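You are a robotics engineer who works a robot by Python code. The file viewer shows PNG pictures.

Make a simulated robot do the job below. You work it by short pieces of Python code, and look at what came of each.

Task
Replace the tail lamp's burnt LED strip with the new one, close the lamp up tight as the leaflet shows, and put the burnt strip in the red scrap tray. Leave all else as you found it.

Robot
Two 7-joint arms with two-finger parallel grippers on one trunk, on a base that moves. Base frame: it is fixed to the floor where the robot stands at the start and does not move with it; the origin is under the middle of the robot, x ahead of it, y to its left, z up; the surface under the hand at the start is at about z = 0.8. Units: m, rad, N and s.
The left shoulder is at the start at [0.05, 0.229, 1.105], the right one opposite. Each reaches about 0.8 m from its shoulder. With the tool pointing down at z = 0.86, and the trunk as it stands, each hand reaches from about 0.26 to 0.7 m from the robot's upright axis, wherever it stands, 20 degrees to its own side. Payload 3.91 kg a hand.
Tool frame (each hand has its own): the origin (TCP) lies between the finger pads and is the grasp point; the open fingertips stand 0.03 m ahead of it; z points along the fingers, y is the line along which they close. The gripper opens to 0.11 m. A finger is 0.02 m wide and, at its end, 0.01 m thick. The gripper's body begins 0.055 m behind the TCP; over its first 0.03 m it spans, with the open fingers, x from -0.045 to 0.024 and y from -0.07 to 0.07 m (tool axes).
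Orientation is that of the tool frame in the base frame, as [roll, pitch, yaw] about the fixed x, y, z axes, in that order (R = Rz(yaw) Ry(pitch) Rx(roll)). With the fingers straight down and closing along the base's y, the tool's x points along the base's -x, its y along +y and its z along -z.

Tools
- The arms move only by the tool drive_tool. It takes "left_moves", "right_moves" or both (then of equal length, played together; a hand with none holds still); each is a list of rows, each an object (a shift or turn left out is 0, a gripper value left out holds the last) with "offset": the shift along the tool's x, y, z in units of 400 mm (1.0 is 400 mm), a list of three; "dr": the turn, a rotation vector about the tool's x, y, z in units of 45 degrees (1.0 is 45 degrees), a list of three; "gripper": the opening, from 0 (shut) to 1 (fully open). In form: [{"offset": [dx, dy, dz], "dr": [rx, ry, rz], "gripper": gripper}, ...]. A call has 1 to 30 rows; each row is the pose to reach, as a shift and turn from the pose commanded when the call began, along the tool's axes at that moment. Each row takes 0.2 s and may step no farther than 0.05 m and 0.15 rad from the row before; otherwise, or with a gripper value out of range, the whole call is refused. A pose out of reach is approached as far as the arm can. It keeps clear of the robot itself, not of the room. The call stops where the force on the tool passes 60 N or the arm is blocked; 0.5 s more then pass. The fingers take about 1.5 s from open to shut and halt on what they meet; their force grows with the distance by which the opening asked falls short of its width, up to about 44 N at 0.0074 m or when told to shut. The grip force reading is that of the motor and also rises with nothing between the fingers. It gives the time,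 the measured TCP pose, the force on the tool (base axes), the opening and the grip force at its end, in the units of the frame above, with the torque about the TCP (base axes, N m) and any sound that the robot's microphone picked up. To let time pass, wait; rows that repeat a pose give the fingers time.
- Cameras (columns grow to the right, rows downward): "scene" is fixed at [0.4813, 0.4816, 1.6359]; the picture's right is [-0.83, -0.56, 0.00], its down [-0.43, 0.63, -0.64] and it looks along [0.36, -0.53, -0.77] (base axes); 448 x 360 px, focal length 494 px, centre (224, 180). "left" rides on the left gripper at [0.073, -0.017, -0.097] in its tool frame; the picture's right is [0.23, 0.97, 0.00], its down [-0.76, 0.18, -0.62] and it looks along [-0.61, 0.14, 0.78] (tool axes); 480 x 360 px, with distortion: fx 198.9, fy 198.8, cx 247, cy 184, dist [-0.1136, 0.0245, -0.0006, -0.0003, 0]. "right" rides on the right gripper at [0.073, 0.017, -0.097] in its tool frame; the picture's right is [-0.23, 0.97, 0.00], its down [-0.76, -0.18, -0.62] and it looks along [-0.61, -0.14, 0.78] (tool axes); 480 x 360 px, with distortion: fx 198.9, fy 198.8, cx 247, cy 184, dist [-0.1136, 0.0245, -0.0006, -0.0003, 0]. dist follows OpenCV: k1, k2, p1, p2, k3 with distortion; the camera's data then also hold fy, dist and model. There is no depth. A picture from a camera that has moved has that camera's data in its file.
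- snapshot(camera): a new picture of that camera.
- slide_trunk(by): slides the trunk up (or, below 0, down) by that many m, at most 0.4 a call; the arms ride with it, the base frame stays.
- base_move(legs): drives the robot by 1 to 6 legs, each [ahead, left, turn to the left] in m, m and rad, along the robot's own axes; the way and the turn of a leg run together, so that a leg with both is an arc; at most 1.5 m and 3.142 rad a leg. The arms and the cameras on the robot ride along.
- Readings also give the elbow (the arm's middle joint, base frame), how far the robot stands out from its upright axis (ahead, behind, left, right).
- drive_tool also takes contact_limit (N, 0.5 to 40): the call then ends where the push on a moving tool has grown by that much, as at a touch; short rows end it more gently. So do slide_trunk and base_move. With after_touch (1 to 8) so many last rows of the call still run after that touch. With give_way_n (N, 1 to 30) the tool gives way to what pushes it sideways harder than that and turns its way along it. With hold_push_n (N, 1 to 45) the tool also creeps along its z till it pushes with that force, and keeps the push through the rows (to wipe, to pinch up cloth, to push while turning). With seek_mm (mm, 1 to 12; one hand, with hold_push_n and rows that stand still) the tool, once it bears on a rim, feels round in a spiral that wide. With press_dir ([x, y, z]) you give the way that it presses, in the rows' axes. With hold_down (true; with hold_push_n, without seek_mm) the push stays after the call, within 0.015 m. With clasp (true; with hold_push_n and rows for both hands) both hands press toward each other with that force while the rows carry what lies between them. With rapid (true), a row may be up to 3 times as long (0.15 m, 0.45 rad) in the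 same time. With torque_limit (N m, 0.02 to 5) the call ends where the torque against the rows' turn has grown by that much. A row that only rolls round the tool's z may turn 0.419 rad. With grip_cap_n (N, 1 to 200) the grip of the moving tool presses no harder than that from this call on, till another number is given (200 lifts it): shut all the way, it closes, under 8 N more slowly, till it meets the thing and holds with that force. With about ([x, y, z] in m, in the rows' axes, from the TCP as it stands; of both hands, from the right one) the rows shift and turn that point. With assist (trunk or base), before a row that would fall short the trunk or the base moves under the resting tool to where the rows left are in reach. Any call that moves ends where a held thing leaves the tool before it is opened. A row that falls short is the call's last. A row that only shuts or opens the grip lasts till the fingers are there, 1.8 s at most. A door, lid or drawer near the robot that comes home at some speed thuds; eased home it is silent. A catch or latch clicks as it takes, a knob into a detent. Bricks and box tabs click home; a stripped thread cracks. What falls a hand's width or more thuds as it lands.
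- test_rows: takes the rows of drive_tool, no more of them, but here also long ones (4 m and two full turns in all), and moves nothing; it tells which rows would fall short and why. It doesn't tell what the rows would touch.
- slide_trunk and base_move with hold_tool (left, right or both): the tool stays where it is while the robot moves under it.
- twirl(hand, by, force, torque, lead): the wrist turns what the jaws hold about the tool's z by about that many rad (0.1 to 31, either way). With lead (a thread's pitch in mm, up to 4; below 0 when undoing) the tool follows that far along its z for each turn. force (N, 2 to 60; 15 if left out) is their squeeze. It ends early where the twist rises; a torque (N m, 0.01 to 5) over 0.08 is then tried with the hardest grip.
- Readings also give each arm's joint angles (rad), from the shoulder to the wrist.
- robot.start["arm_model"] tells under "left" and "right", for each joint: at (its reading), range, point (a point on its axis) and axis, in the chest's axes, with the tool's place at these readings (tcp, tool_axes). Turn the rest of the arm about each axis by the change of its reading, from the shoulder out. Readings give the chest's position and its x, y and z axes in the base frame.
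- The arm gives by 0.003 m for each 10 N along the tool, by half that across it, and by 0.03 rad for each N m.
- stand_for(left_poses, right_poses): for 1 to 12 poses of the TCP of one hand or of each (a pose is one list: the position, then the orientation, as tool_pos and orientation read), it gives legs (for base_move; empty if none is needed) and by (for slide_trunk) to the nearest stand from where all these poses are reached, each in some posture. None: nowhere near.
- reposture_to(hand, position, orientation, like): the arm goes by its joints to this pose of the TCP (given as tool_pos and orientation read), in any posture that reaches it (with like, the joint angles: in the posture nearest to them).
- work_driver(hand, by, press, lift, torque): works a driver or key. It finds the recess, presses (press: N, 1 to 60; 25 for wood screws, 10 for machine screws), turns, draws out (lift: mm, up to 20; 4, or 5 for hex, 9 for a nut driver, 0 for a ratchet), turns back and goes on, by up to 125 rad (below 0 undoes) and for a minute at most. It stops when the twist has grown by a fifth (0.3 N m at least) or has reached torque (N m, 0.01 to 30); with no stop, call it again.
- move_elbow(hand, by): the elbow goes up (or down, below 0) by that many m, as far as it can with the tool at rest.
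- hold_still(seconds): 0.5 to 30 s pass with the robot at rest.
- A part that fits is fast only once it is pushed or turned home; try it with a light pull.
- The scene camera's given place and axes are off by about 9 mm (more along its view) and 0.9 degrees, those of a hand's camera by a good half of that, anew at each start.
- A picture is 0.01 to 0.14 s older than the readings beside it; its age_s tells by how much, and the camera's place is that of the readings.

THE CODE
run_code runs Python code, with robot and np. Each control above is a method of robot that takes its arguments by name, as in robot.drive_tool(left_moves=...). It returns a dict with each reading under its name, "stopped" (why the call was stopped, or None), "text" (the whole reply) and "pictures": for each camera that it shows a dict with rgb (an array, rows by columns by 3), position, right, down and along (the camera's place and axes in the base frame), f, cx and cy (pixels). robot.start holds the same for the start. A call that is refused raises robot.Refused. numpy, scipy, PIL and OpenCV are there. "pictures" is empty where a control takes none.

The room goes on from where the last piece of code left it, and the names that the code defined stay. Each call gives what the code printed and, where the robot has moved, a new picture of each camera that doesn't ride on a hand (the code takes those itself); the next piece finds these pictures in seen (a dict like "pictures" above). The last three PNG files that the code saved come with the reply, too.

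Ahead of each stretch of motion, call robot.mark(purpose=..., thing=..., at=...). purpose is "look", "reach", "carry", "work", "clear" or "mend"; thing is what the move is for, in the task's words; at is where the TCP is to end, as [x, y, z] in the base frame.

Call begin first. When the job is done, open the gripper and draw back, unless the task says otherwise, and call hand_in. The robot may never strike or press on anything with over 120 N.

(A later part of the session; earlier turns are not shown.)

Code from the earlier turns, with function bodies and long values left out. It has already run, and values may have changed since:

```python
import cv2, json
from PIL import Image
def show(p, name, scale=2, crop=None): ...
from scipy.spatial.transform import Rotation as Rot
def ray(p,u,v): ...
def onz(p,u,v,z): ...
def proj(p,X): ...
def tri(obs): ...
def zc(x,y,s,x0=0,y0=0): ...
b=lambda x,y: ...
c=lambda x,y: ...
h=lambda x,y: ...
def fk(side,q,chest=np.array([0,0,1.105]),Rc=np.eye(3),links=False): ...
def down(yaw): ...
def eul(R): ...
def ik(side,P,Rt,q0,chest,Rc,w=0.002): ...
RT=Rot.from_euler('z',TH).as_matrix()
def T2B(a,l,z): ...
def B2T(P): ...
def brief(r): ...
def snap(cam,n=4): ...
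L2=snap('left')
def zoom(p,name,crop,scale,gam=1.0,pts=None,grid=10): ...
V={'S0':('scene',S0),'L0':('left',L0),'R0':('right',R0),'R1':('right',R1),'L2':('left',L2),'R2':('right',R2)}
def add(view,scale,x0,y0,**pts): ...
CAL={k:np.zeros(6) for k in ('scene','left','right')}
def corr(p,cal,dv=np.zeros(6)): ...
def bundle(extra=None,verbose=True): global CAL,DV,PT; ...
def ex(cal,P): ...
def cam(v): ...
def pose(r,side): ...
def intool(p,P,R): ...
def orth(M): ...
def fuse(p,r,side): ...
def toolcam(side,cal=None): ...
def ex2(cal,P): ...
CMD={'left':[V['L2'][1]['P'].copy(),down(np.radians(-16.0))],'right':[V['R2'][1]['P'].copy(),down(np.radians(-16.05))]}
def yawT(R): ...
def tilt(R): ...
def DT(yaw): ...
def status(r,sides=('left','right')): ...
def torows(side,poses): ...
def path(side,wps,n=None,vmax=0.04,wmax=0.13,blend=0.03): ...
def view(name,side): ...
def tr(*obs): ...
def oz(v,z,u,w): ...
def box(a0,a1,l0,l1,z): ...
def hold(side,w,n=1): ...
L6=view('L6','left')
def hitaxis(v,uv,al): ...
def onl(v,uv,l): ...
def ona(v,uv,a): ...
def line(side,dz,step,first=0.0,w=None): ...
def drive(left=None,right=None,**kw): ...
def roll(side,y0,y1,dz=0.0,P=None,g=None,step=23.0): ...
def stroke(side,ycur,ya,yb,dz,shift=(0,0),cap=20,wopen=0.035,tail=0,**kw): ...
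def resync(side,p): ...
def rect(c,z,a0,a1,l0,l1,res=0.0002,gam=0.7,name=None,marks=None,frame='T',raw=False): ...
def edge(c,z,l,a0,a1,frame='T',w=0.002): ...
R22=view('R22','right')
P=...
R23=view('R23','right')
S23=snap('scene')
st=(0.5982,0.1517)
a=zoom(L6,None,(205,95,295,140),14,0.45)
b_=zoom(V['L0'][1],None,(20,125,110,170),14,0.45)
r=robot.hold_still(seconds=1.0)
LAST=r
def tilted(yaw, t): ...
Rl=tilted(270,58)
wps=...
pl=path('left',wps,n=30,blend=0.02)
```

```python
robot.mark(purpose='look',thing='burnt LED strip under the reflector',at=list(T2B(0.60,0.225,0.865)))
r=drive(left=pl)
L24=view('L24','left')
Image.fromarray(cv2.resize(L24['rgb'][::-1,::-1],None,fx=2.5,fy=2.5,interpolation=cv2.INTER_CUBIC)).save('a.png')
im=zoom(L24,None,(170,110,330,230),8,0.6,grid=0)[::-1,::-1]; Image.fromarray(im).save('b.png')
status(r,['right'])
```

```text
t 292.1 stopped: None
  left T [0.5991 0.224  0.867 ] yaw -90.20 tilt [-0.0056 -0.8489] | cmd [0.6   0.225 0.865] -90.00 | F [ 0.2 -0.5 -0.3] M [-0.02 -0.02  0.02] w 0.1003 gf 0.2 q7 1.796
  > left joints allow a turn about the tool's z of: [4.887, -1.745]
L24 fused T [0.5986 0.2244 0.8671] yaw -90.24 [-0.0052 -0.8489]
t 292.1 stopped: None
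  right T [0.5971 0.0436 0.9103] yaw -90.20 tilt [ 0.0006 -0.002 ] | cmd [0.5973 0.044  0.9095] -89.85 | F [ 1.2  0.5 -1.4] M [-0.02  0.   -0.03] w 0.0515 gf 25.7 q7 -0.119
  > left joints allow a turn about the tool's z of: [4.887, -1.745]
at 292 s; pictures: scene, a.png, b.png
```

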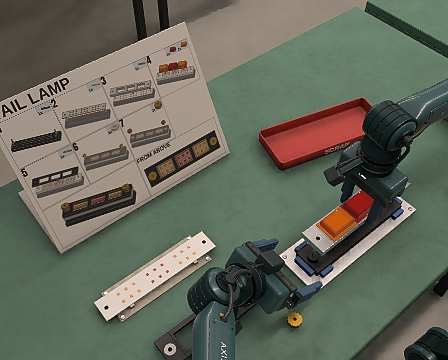

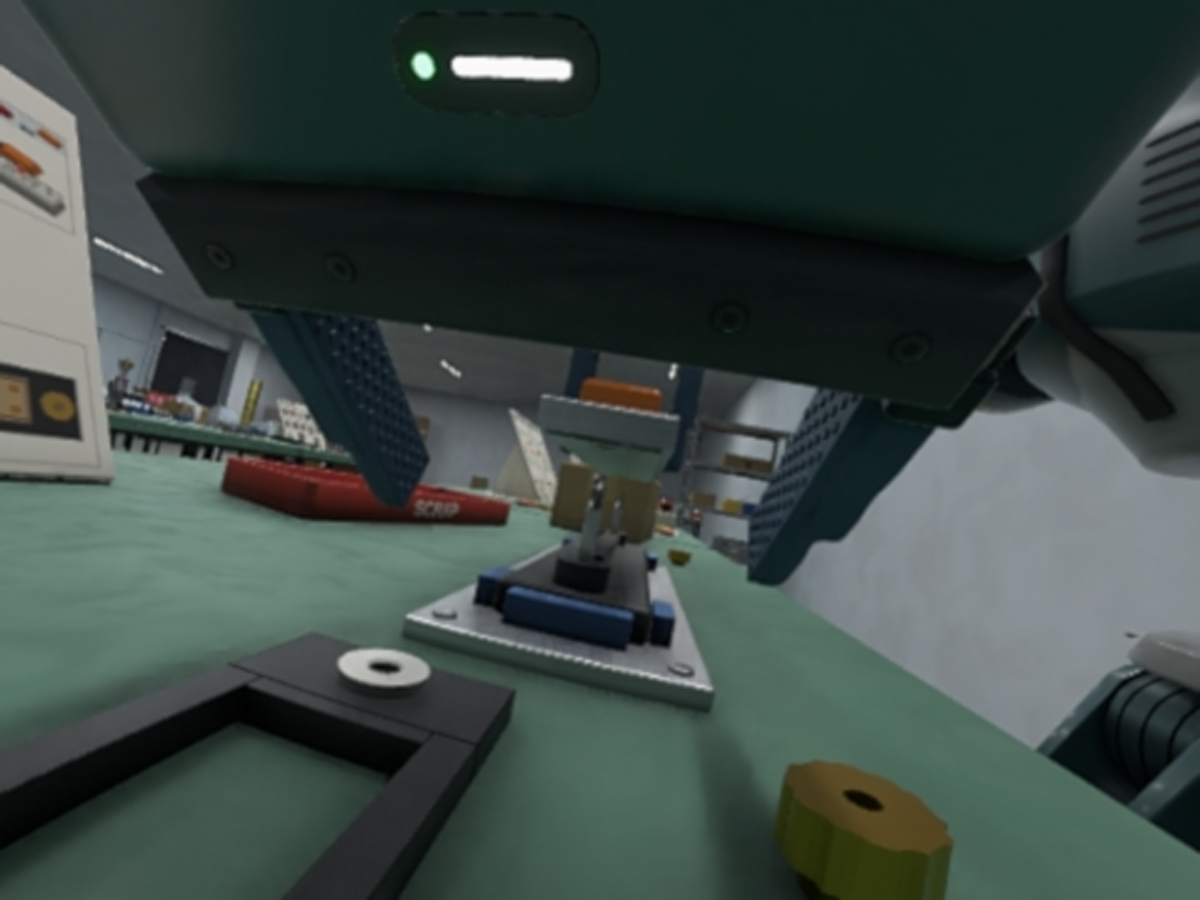

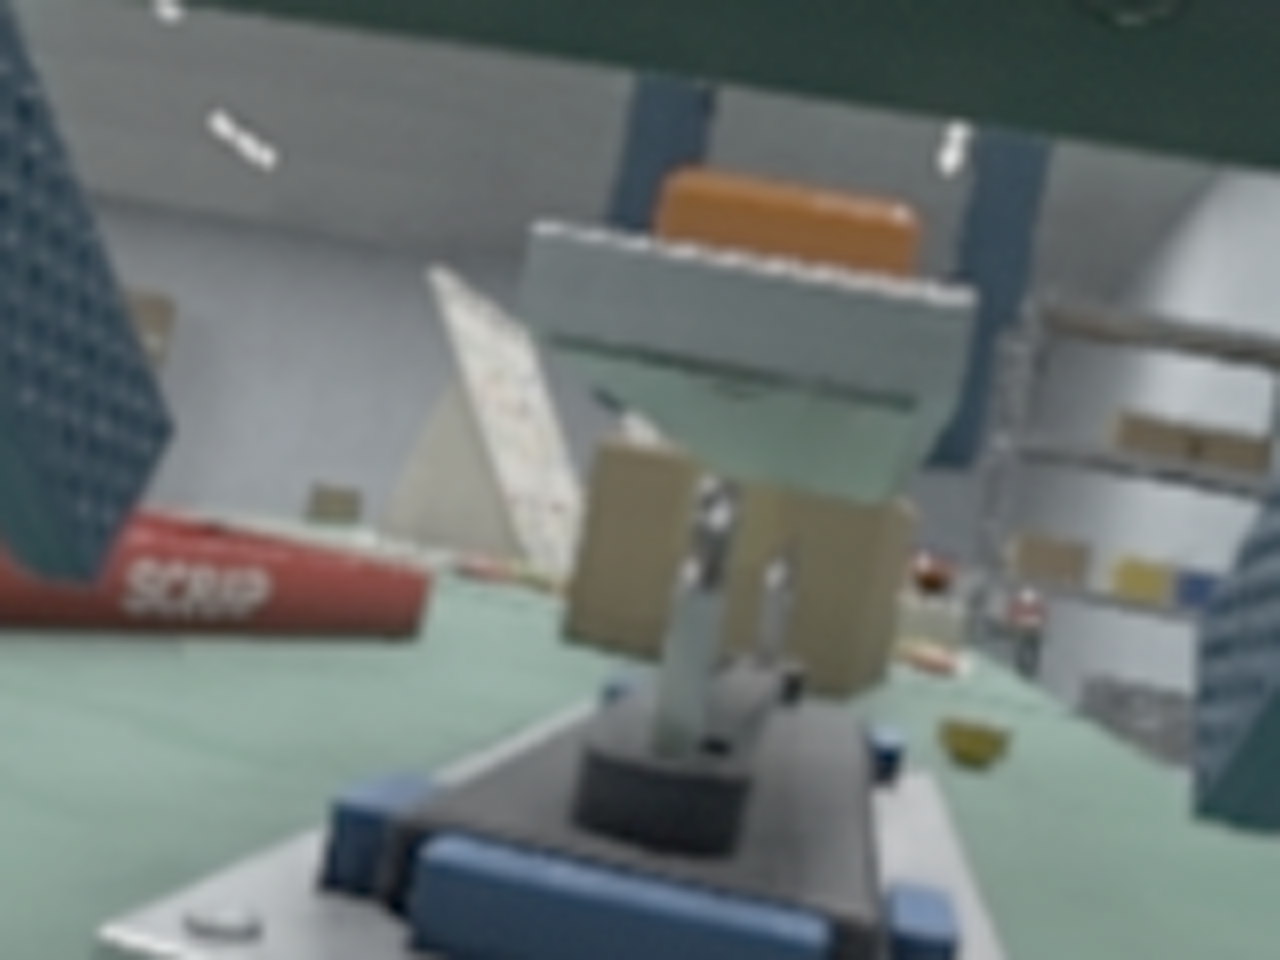

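```python
L24=fuse(snap('left',12),LAST,'left'); V['L24']=('left',L24)
def vplane(c,l,a0,a1,z0,z1,res=0.0001,gam=0.7,lo=None):
    if isinstance(c,str): c=cam(c)
    As=np.arange(a1,a0,-res); Zs=np.arange(z1,z0,-res)
    Z,A=np.meshgrid(Zs,As,indexing='ij')
    X=np.stack([A.ravel(),np.full(A.size,l),Z.ravel()],1)@RT.T
    uv=proj(c,X).reshape(A.shape+(2,)).astype(np.float32)
    im=cv2.remap(c['rgb'],uv[...,0],uv[...,1],cv2.INTER_CUBIC).astype(float)
    if lo: im=np.clip((im-lo[0])/(lo[1]-lo[0]),0,1)*255
    im=np.ascontiguousarray((255*(im/255.)**gam).astype(np.uint8))
    for a in np.arange(np.ceil(a0*100),np.floor(a1*100)+1)/100:
        x=int(round((a1-a)/res)); cv2.line(im,(x,0),(x,8),(255,255,0),1); cv2.putText(im,'%d'%round(a*1000),(x-12,20),0,0.38,(255,255,0),1)
    for z in np.arange(np.ceil(z0*200),np.floor(z1*200)+1)/200:
        y=int(round((z1-z)/res)); cv2.line(im,(0,y),(8,y),(255,255,0),1); cv2.putText(im,'%d'%round(z*1000),(10,y+4),0,0.38,(255,255,0),1)
    return im
print(B2T(cam('L24')['position']))
Image.fromarray(vplane('L24',0.1655,0.555,0.64,0.848,0.905,res=0.00007,gam=1,lo=(30,150))).save('a.png')
Image.fromarray(vplane('L24',0.1517,0.555,0.64,0.80,0.88,res=0.00008,gam=0.7)).save('b.png')
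Image.fromarray(vplane('L24',0.054,0.545,0.66,0.85,0.92,res=0.0001,gam=0.7)).save('c.png')
```

```text
[0.5805 0.345  0.8582]
at 292 s; pictures: a.png, b.png, c.png
```

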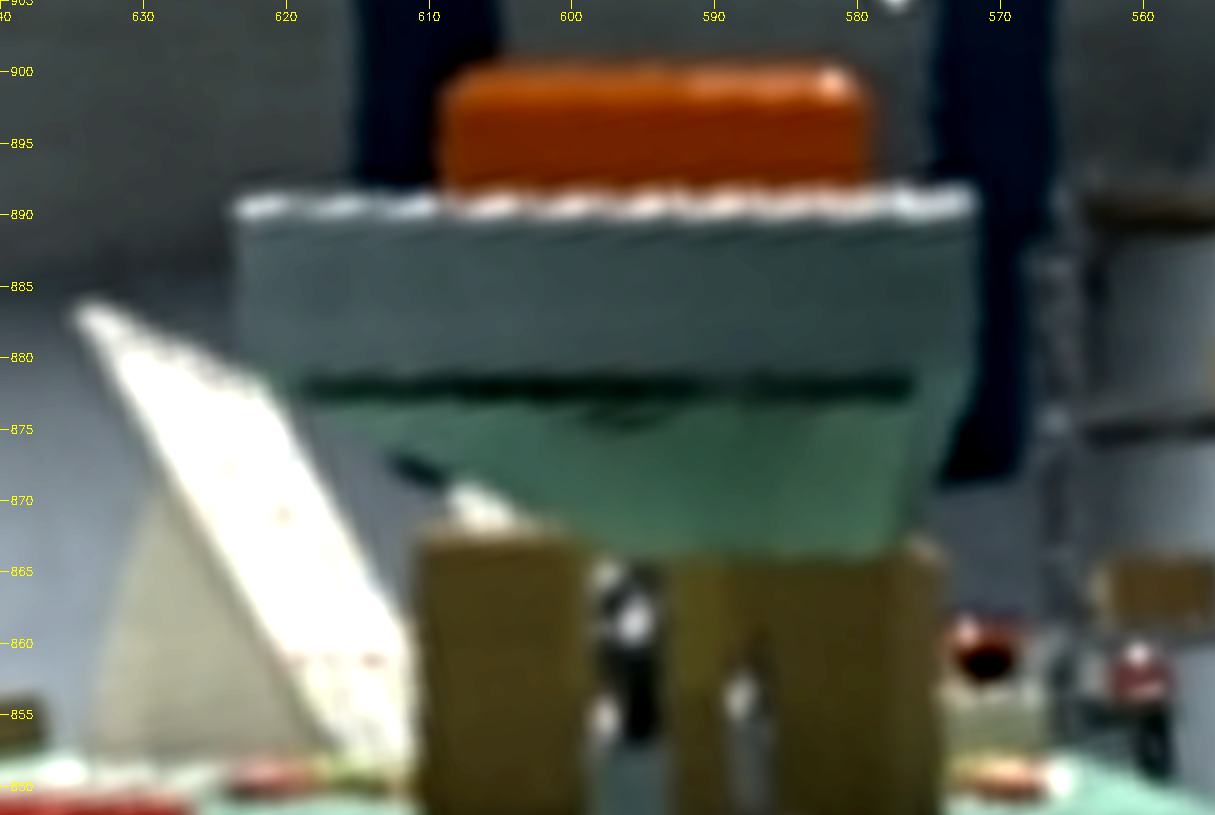

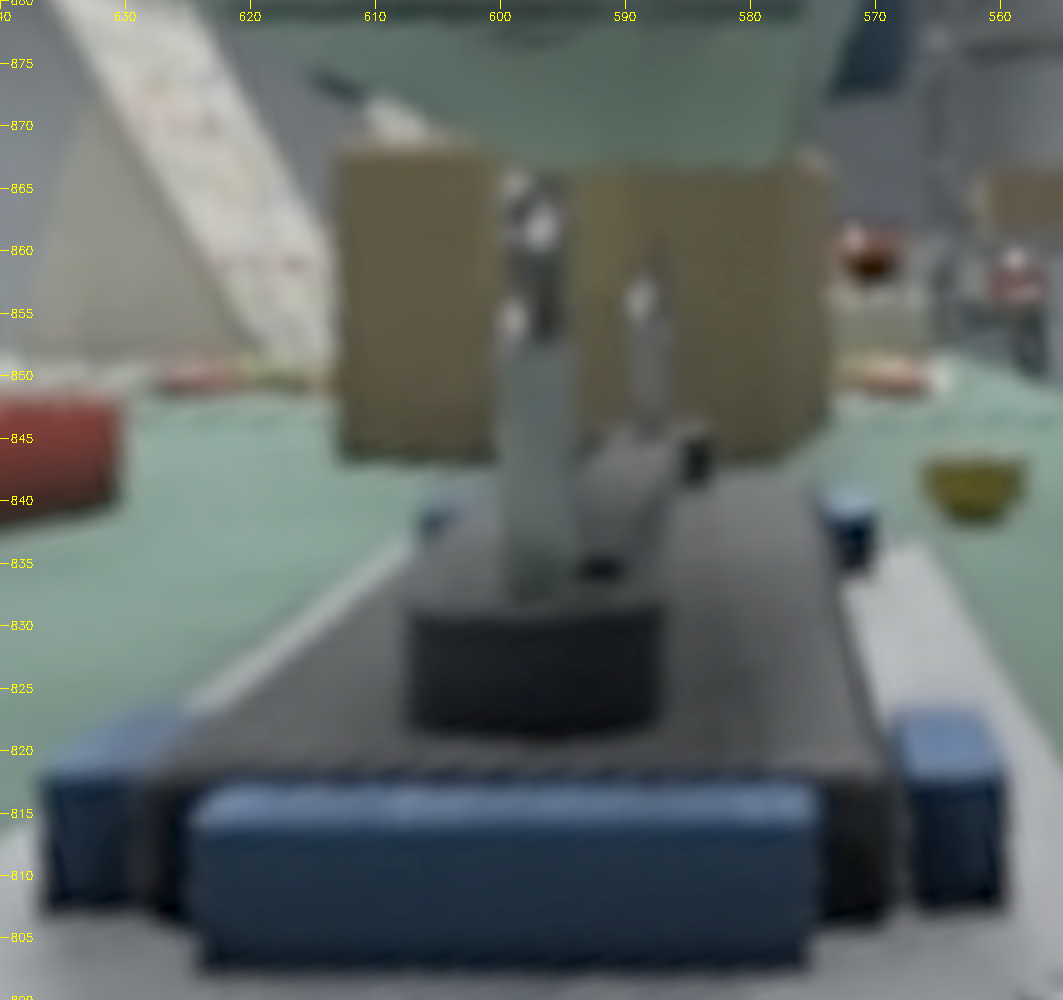

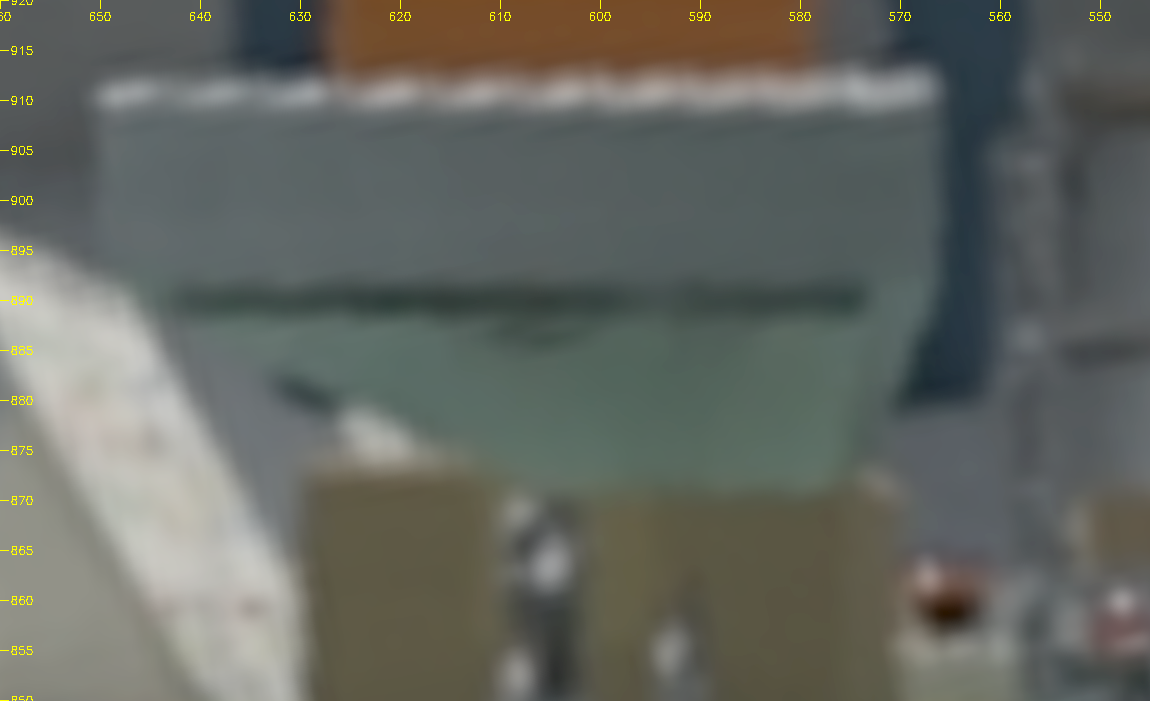

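```python
def padview(p,side,y,res=0.0001,gam=0.5):
    tc=toolcam(side); xs=np.arange(0.025,-0.025,-res); zs=np.arange(0.04,-0.06,-res)
    Xx,Zz=np.meshgrid(xs,zs,indexing='ij')
    uv=proj(tc,np.stack([Xx.ravel(),np.full(Xx.size,y),Zz.ravel()],1)).reshape(Xx.shape+(2,)).astype(np.float32)
    im=cv2.remap(p['rgb'],uv[...,0],uv[...,1],cv2.INTER_CUBIC); im=np.ascontiguousarray((255*(im/255.)**gam).astype(np.uint8))
    for x in (-0.01,0.01):
        for c0 in range(0,1000,40): cv2.line(im,(c0,int((0.025-x)/res)),(c0+5,int((0.025-x)/res)),(255,255,0),1)
    for z in np.arange(-0.05,0.031,0.01): cv2.putText(im,'%d'%round(z*1000),(int((0.04-z)/res)-8,14),0,0.4,(255,255,0),1)
    return im
Image.fromarray(np.vstack([padview(L2,'left',0.0551),padview(L24,'left',0.0501)])).save('a.png')
zoom(L24,'b.png',(270,130,440,260),7,0.45)
```

```text
at 292 s; pictures: a.png, b.png
```

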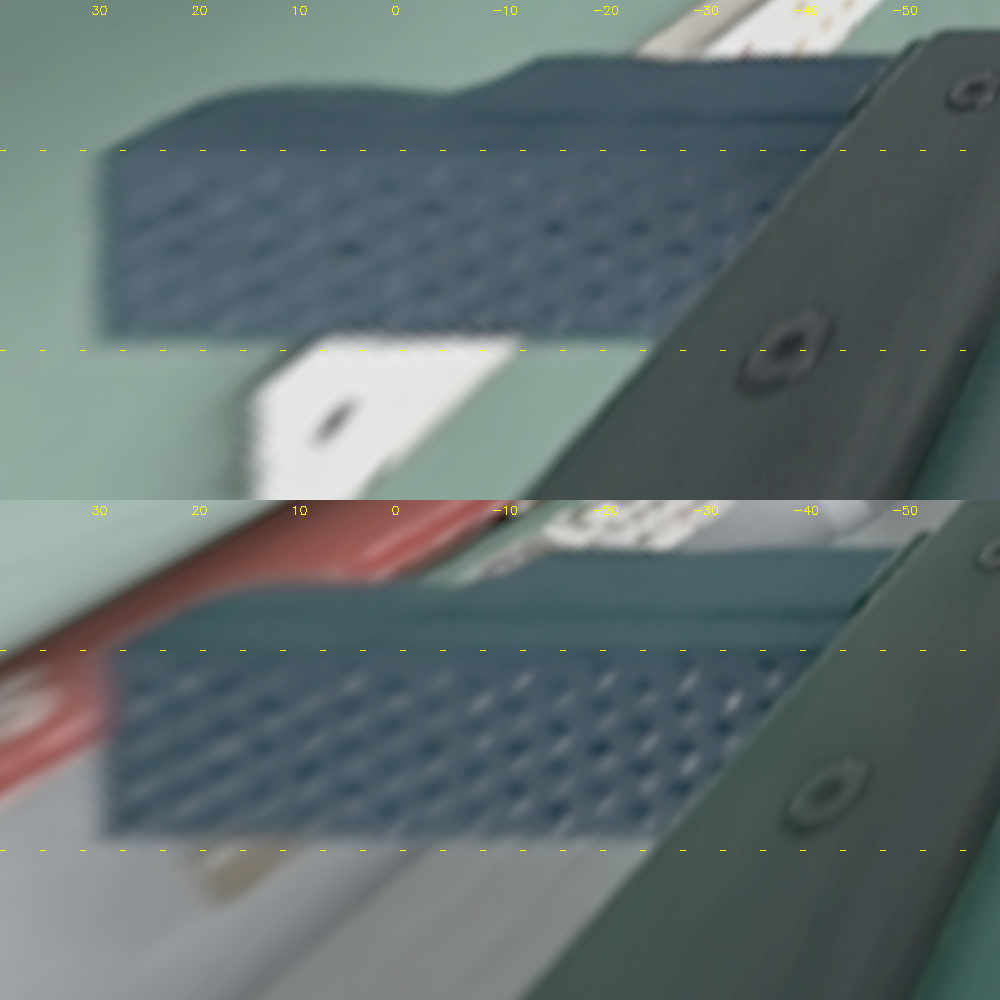

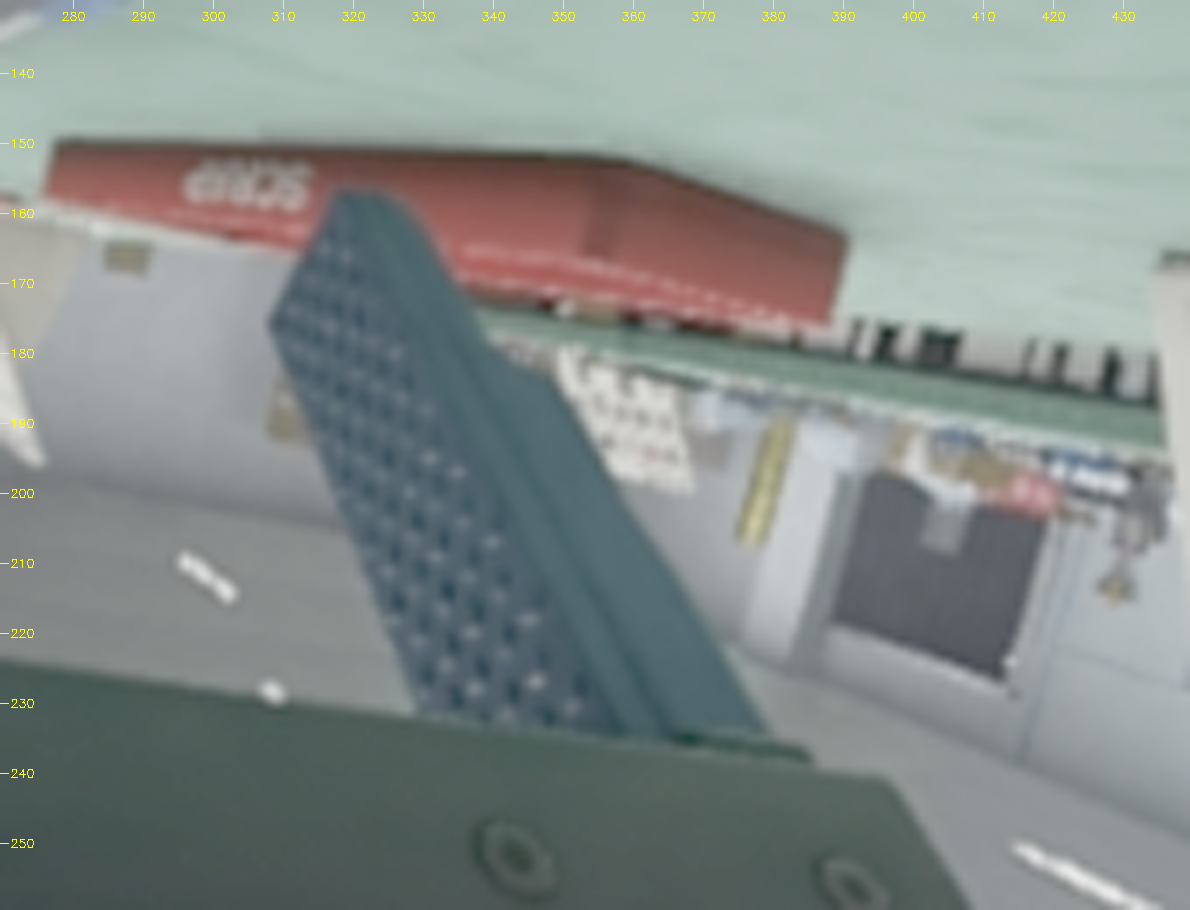

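```python
Rh=tilted(270,90.5)
robot.mark(purpose='reach',thing='burnt LED strip',at=list(T2B(0.598,0.14,0.949)))
p0=B2T(CMD['right'][0])
pr=path('right',[((p0[0],p0[1],p0[2]+0.08),None,None)],n=8)
pl=path('left',[((0.5995,0.228,0.92),tilted(270,78),0.07),((0.5995,0.215,0.935),Rh,0.052),((0.5995,0.14,0.937),Rh,0.049)],n=18,blend=0.015)
print(min((P+R@np.array([0.105,0,-0.10]))[2] for P,R,g in pl))
print([ (round(B2T(P+R@np.array([0,0,0.03]))[1],3),round(P[2],3)) for P,R,g in pl])
print(robot.test_rows(left_moves=torows('left',pl))['text'])
r=drive(left=pl,right=pr)
L25=view('L25','left'); R25=view('R25','right')
Image.fromarray(zoom(L25,None,(130,90,370,240),5,0.6,grid=0)[::-1,::-1]).save('b.png')
Image.fromarray(vplane('L25',0.1645,0.55,0.645,0.92,0.98,res=0.0001,gam=0.7)).save('a.png')
```

```text
0.8287189548837808
[(np.float64(0.2), np.float64(0.866)), (np.float64(0.199), np.float64(0.87)), (np.float64(0.199), np.float64(0.875)), (np.float64(0.199), np.float64(0.883)), (np.float64(0.199), np.float64(0.892)), (np.float64(0.199), np.float64(0.902)), (np.float64(0.199), np.float64(0.911)), (np.float64(0.198), np.float64(0.919)), (np.float64(0.195), np.float64(0.924)), (np.float64(0.191), np.float64(0.928)), (np.float64(0.188), np.float64(0.932)), (np.float64(0.179), np.float64(0.935)), (np.float64(0.164), np.float64(0.936)), (np.float64(0.146), np.float64(0.936)), (np.float64(0.13), np.float64(0.936)), (np.float64(0.119), np.float64(0.937)), (np.float64(0.112), np.float64(0.937)), (np.float64(0.11), np.float64(0.937))]
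every row is in reach
t 296.0 stopped: None
  left T [0.5998 0.1394 0.9385] yaw 101.40 tilt [-0.005 -1.   ] | cmd [0.5995 0.14   0.937 ] 90.00 | F [ 0.1 -0.1  0.9] M [ 0.    0.   -0.03] w 0.0493 gf 0.1 q7 1.449
  right T [0.5986 0.0454 0.9888] yaw -90.20 tilt [ 0.0006 -0.002 ] | cmd [0.5973 0.044  0.9895] -89.85 | F [ 0.5 -0.3 -1.3] M [0.01 0.01 0.  ] w 0.0515 gf 26.1 q7 -0.12
  > left joints allow a turn about the tool's z of: [5.061, -2.443]
  > right joints allow a turn about the tool's z of: [3.142, -2.793]
L25 fused T [0.5991 0.1397 0.9388] yaw 103.97 [-0.0029 -1.    ]
R25 fused T [0.5988 0.045  0.9895] yaw -90.19 [ 0.0003 -0.0023]
at 296 s; pictures: scene, b.png, a.png
```

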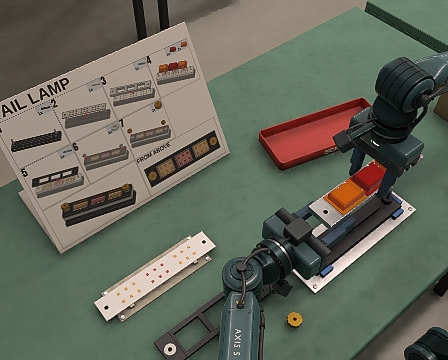

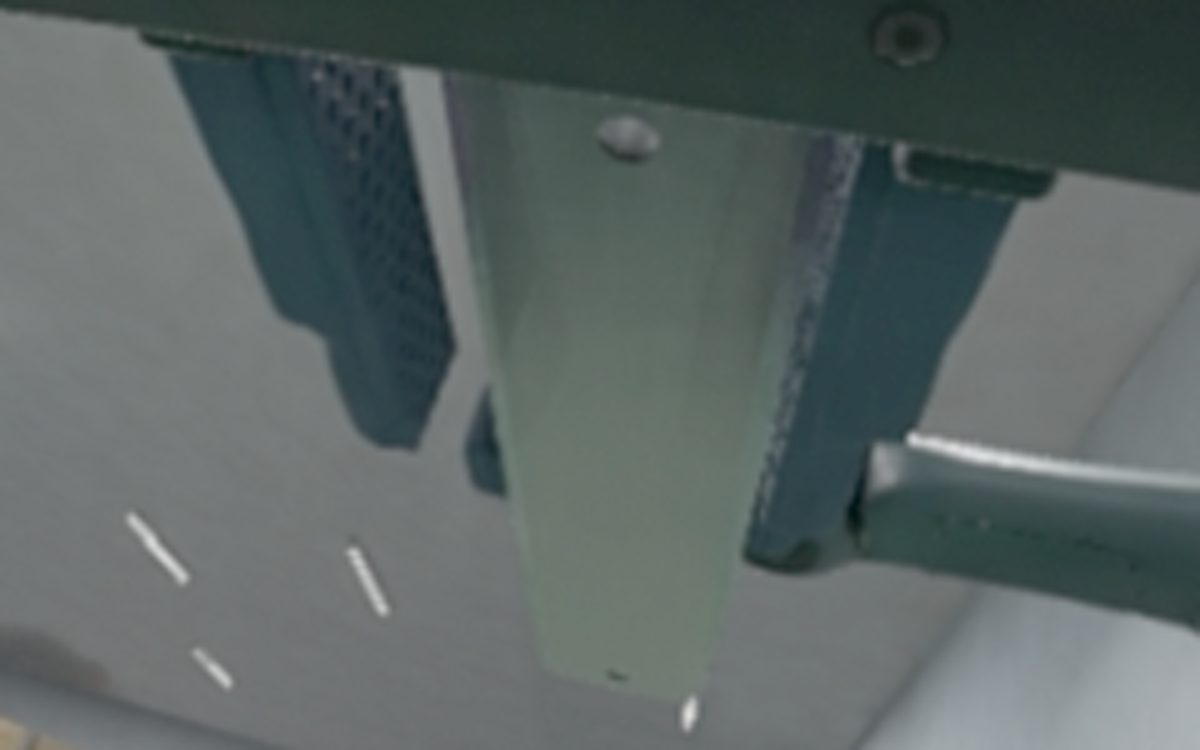

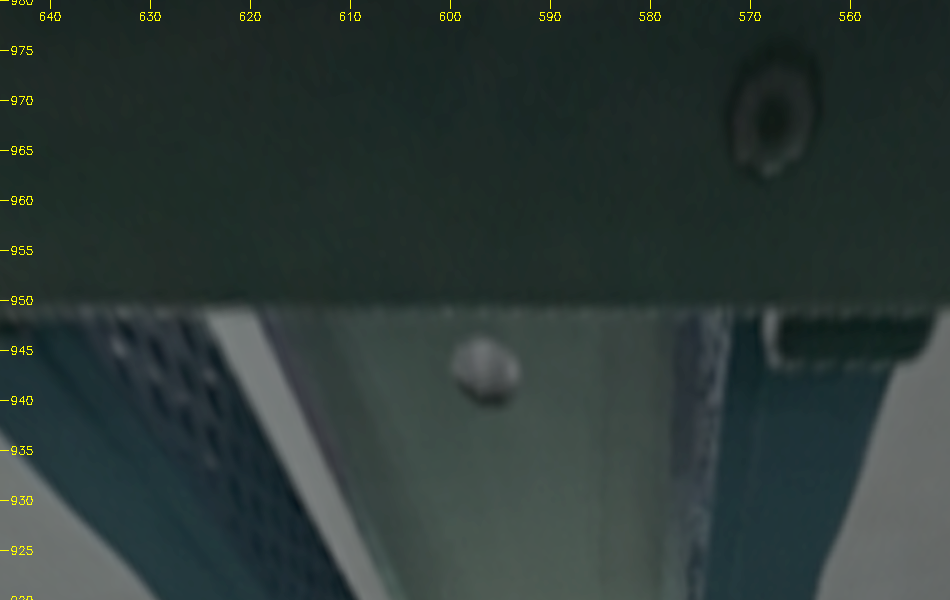

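```python
im=rect('L25',0.9565,0.55,0.65,-0.09,0.17,gam=1.0)
im=np.clip((im.astype(float)-25)*2.4,0,255).astype(np.uint8); Image.fromarray(im).save('a.png')
def unflip(x,y,s,crop): return zc((crop[2]-crop[0])*s-1-x,(crop[3]-crop[1])*s-1-y,s,crop[0],crop[1])
for z in (0.955,0.9565,0.958):
    print(z,oz('L25',z,*unflip(629,140,5,(130,90,370,240))),oz('L25',z,*unflip(617,676,5,(130,90,370,240))))
print(RT.T@L25['R'])
```

```text
0.955 [0.5988 0.1528 0.955 ] [ 0.5987 -0.0592  0.955 ]
0.9565 [0.5991 0.1513 0.9565] [ 0.599  -0.0642  0.9565]
0.958 [0.5994 0.1499 0.958 ] [ 0.5993 -0.0692  0.958 ]
[[ 0.0021  1.     -0.0029]
 [-0.0086 -0.0029 -1.    ]
 [-1.      0.0022  0.0086]]
at 296 s; pictures: a.png
```

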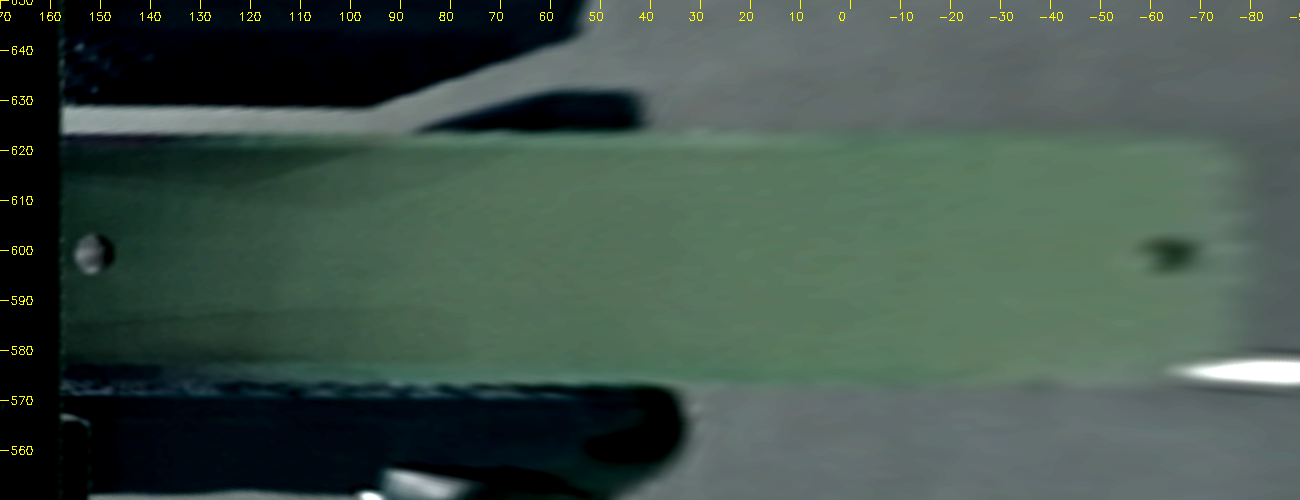

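```python
P,R=CMD['left']
dz=[0.002,0.004,0.006,0.007]+list(np.arange(0.0076,0.0127,0.0006))
rows=[(P+np.array([0,0,d]),R,0.0465/0.11) for d in dz]
r=drive(left=rows,right=hold('right',0.0),grip_cap_n=44,contact_limit=1.8)
L26=view('L26','left'); R26=view('R26','right')
im=zoom(L26,None,(130,90,370,240),5,1.0,grid=0)[::-1,::-1]; Image.fromarray(np.clip((im.astype(float)-15)*2.4,0,255).astype(np.uint8)).save('b.png')
zoom(R26,'a.png',(110,0,370,230),5,0.7,grid=20)
```

```text
t 299.4 stopped: stopped in row 13 (right hand): the force on the tool changed by as much as was asked; the commanded pose now lies on the row's line, as far along as the tool got
  left T [0.5985 0.1389 0.9497] yaw 99.51 tilt [-0.004 -1.   ] | cmd [0.5985 0.1389 0.9497] 90.00 | F [-0.1 -0.3 -1.2] M [0.03 0.06 0.01] w 0.0462 gf 0.0 q7 1.477
  right T [0.5991 0.0447 0.9901] yaw -90.20 tilt [0.0006 0.001 ] | cmd [0.5991 0.0447 0.9901] -89.85 | F [ 0.4 -0.6 -0.2] M [ 0.05 -0.07  0.  ] w 0.0509 gf 43.4 q7 -0.122
  > left joints allow a turn about the tool's z of: [5.061, -2.443]
  > right joints allow a turn about the tool's z of: [3.142, -2.793]
  > stopped in row 13 (right hand): the force on the tool changed by as much as was asked; the commanded pose now lies on the row's line, as far along as the tool got
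L26 fused T [0.5986 0.1388 0.9496] yaw 97.08 [-0.0038 -1.    ]
R26 fused T [0.5987 0.0448 0.9903] yaw -90.23 [0.0001 0.0003]
at 300 s; pictures: scene, b.png, a.png
```

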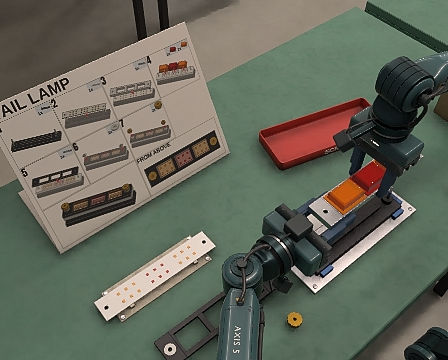

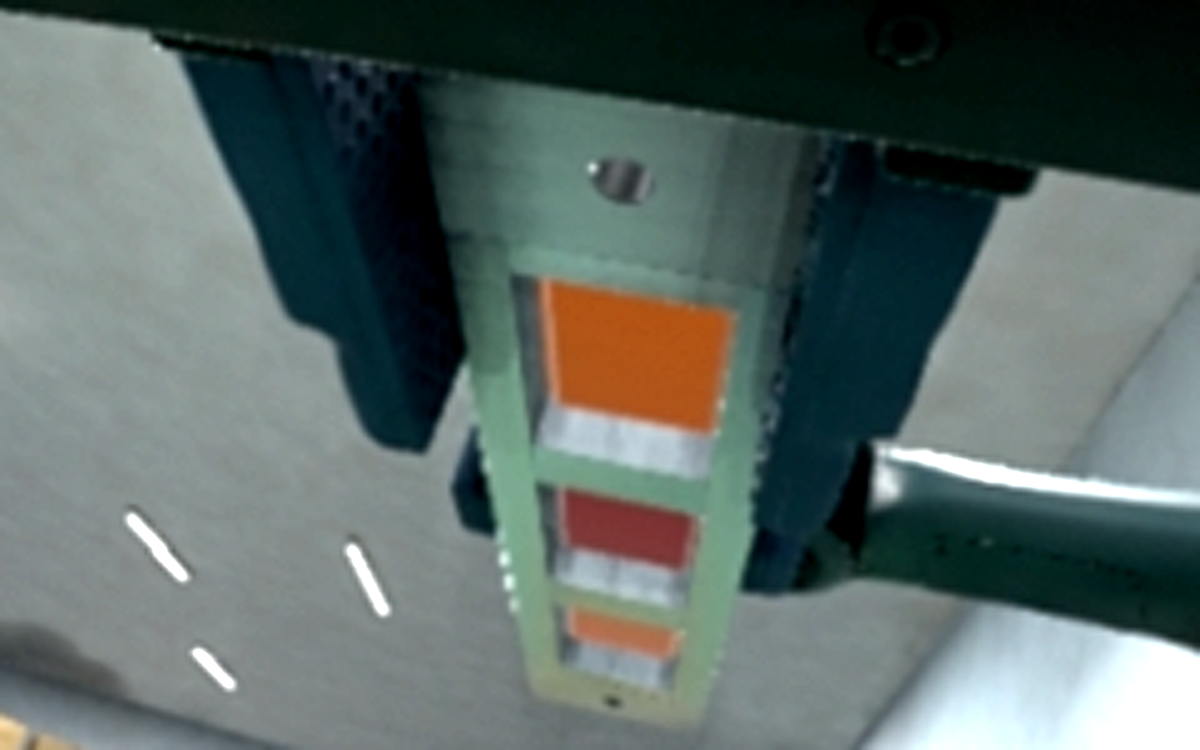

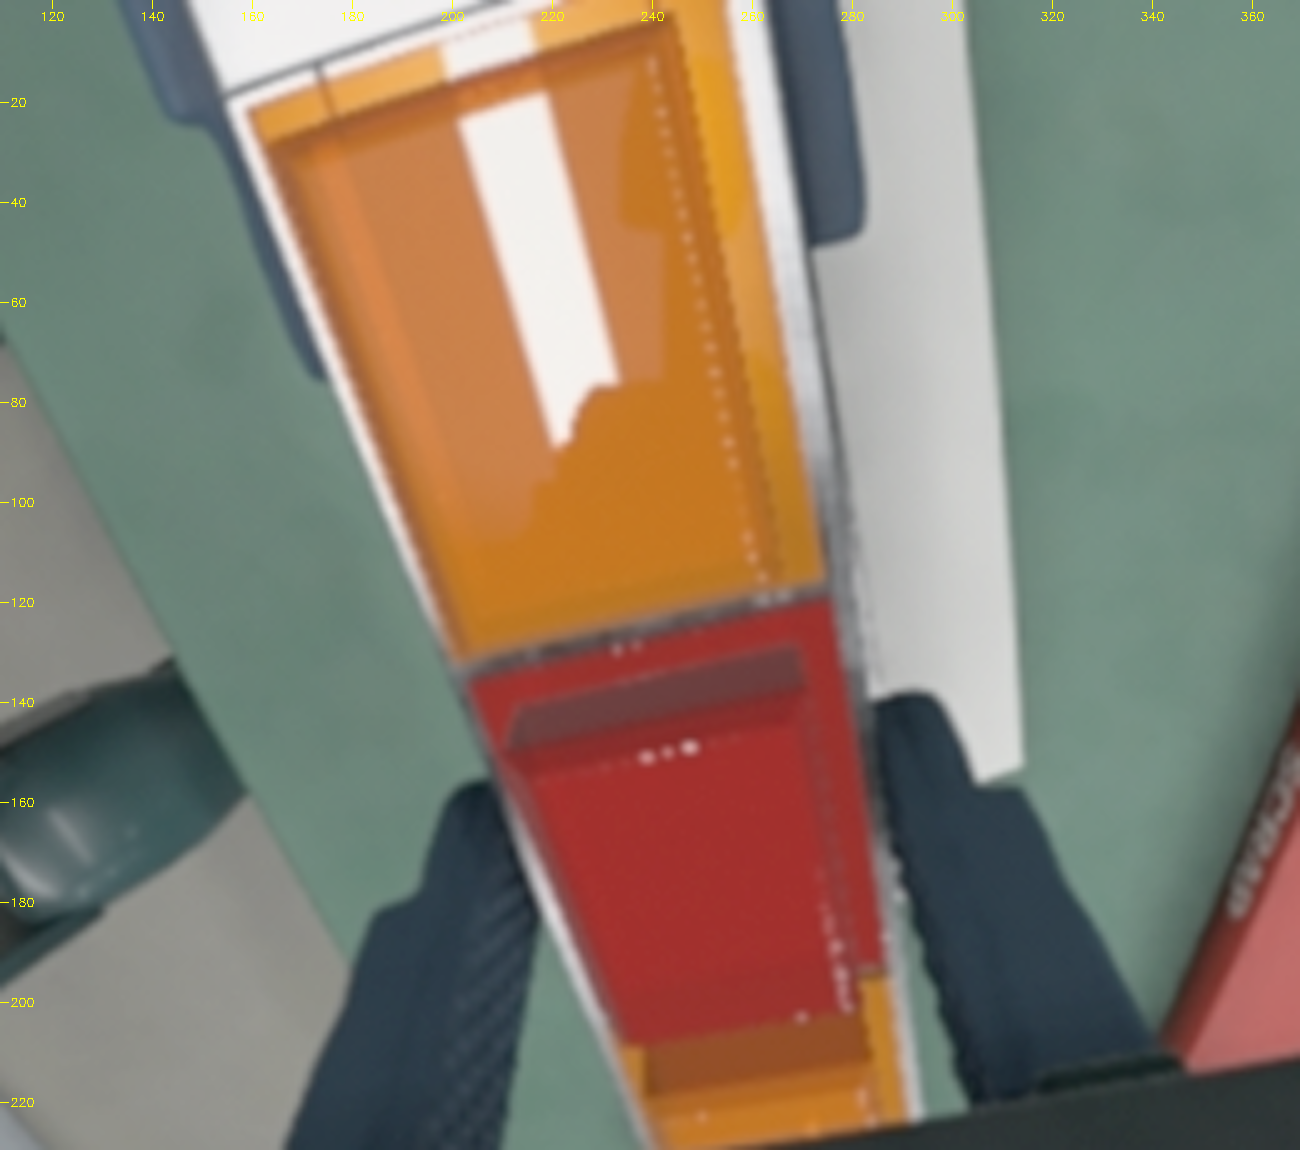

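```python
print(r['text'])
S26=snap('scene',8); V['S26']=('scene',S26)
zoom(S26,'a.png',(270,160,430,300),8,0.55)
Image.fromarray(zoom(L26,None,(0,0,480,240),3,0.6,grid=0)[::-1,::-1]).save('b.png')
zoom(R26,'c.png',(0,0,480,360),2.5,0.7,grid=0)
```

```text
t: 299.4
left_tool_pos: [0.6136, -0.0315, 0.9497]
left_orientation: [0.17, 1.564, -1.684]
left_ft_force: [-0.2, -0.3, -1.2]
left_wrist_torque: [0.05, 0.05, 0.01]
left_width: 0.0462
left_grasp_force: 0.0
left_joint angles: [0.73, 0.974, -1.033, 1.857, -0.403, 0.803, 1.477]
left_elbow: [0.5021, 0.3997, 0.9763]
right_tool_pos: [0.5882, -0.1222, 0.9901]
right_orientation: [3.141, -0.001, 1.288]
right_ft_force: [0.2, -0.7, -0.2]
right_wrist_torque: [0.03, -0.08, 0.0]
right_width: 0.0509
right_grasp_force: 43.4
right_joint angles: [1.651, 0.284, -1.438, 1.719, -1.471, 1.712, -0.122]
right_elbow: [0.4516, -0.3886, 1.1346]
left joints allow a turn about the tool's z of: [5.061, -2.443]
right joints allow a turn about the tool's z of: [3.142, -2.793]
trunk travel left (down, up): [-0.329, 0.174]
robot x, y, heading: [0.1933, -0.0042, -0.283]
stands out: [0.465, 0.295, 0.548, 0.352]
chest position: [0.1967, -0.0048, 1.1087]
chest axes: [[0.9611, -0.2764, -0.0001], [0.2764, 0.9611, 0.0], [0.0001, 0.0, 1.0]]
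stopped in row 13 (right hand): the force on the tool changed by as much as was asked; the commanded pose now lies on the row's line, as far along as the tool got
at 300 s; pictures: a.png, b.png, c.png
```

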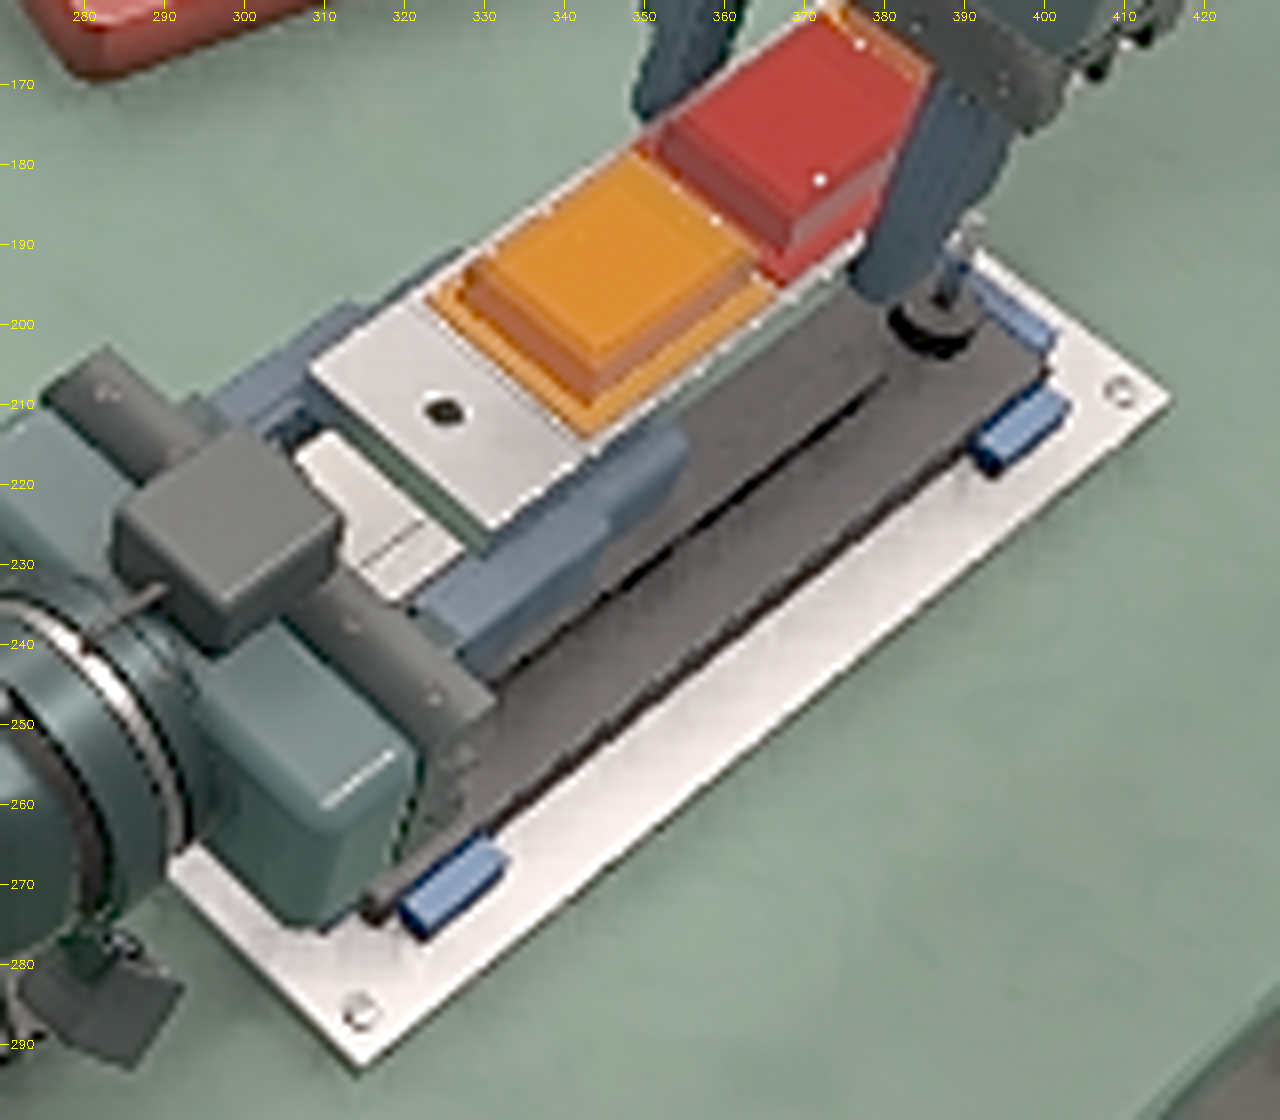

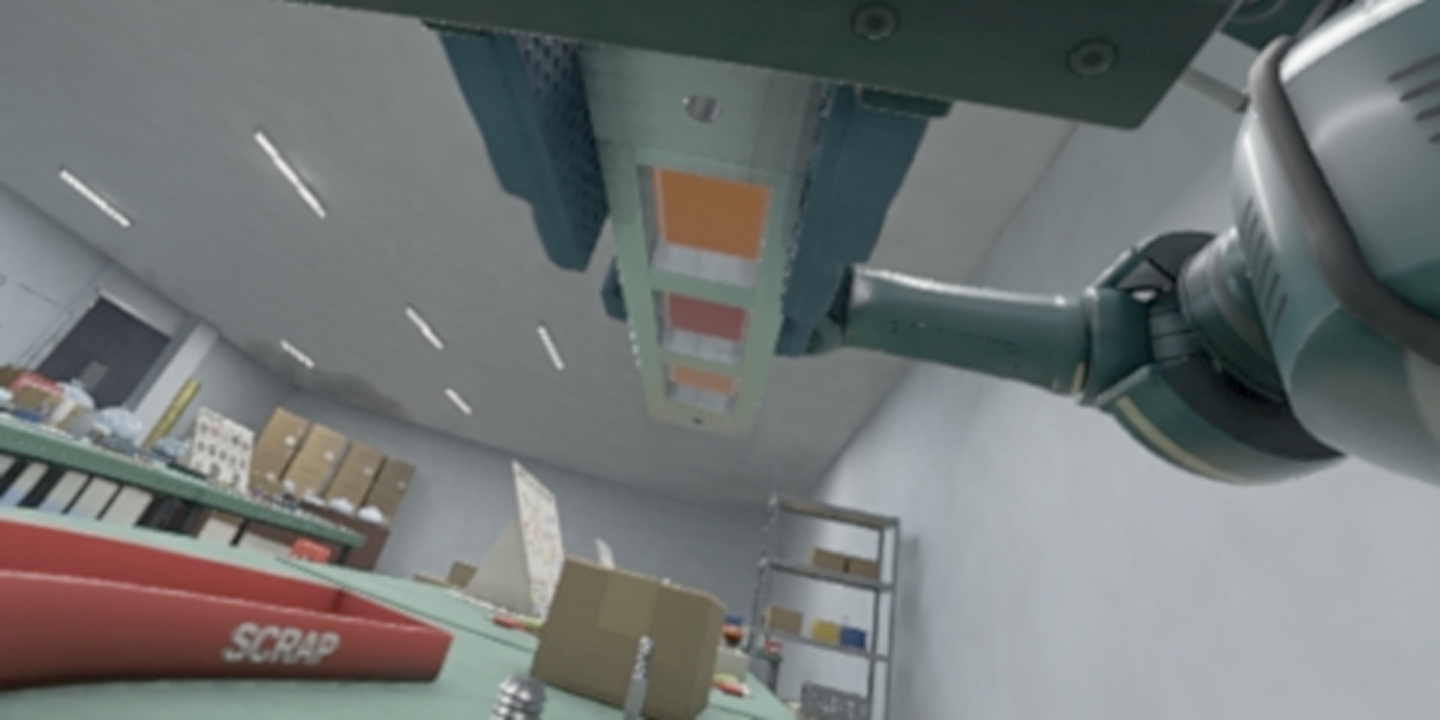

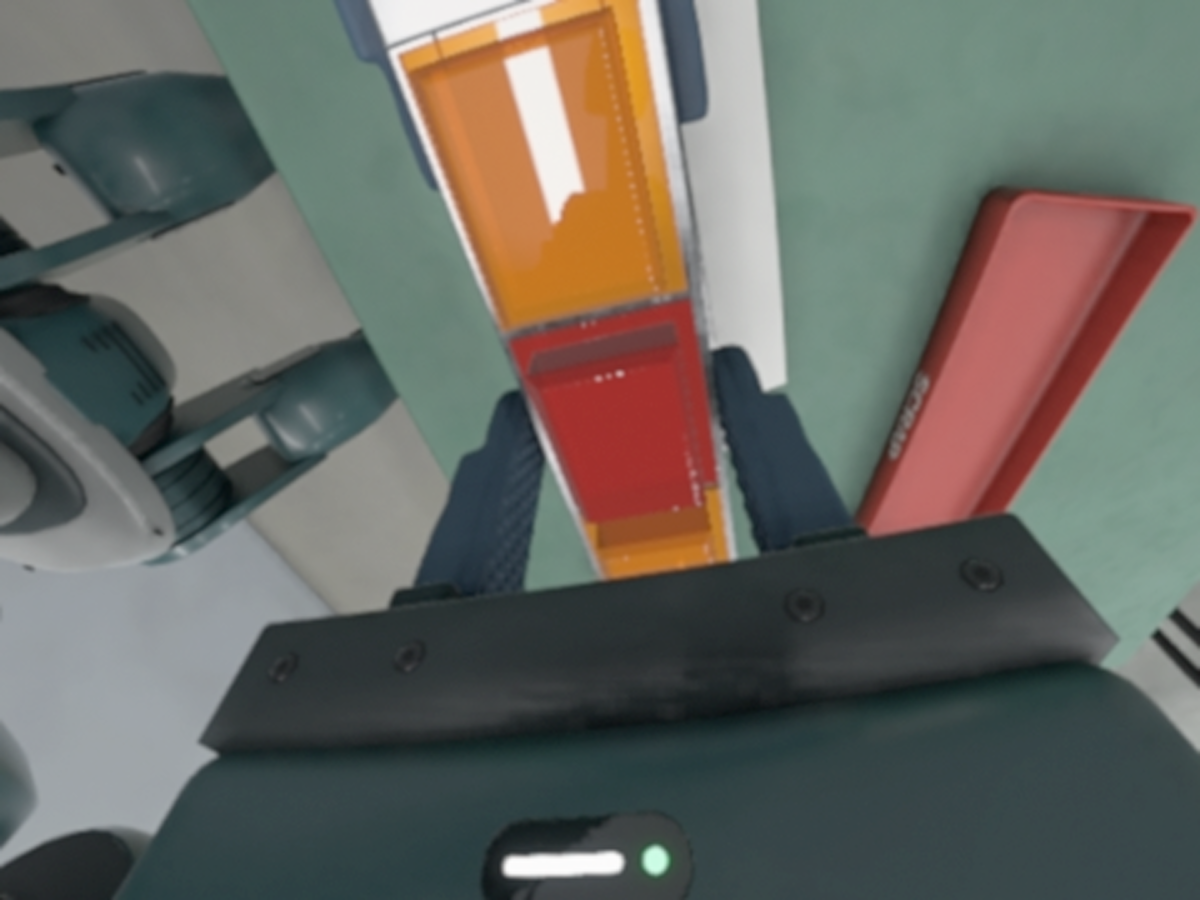

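```python
a=rect('R26',0.805,0.50,0.82,-0.15,0.25,res=0.0004)
b_=rect(corr(S26,CAL['scene']),0.805,0.50,0.82,-0.15,0.25,res=0.0004)
Image.fromarray(a).save('a.png');Image.fromarray(b_).save('b.png')
print('box',[oz('R2',0.8,*zc(*q,2.5)) for q in [(243,318),(330,467),(0,365)]])
print('tray',[oz('R2',0.832,*zc(*q,2.5)) for q in [(499,477),(862,482),(515,567)]],[oz('R26',0.832,*zc(*q,2.5)) for q in [(1018,193),(1196,207)]])
```

```text
box [array([ 0.5754, -0.3757,  0.8   ]), array([ 0.7094, -0.3883,  0.8   ]), array([ 0.5549, -0.6005,  0.8   ])]
tray [array([ 0.7285, -0.2346,  0.832 ]), array([0.7976, 0.0356, 0.832 ]), array([ 0.8294, -0.2596,  0.832 ])] [array([0.7994, 0.0413, 0.832 ]), array([0.8972, 0.0163, 0.832 ])]
at 300 s; pictures: a.png, b.png
```

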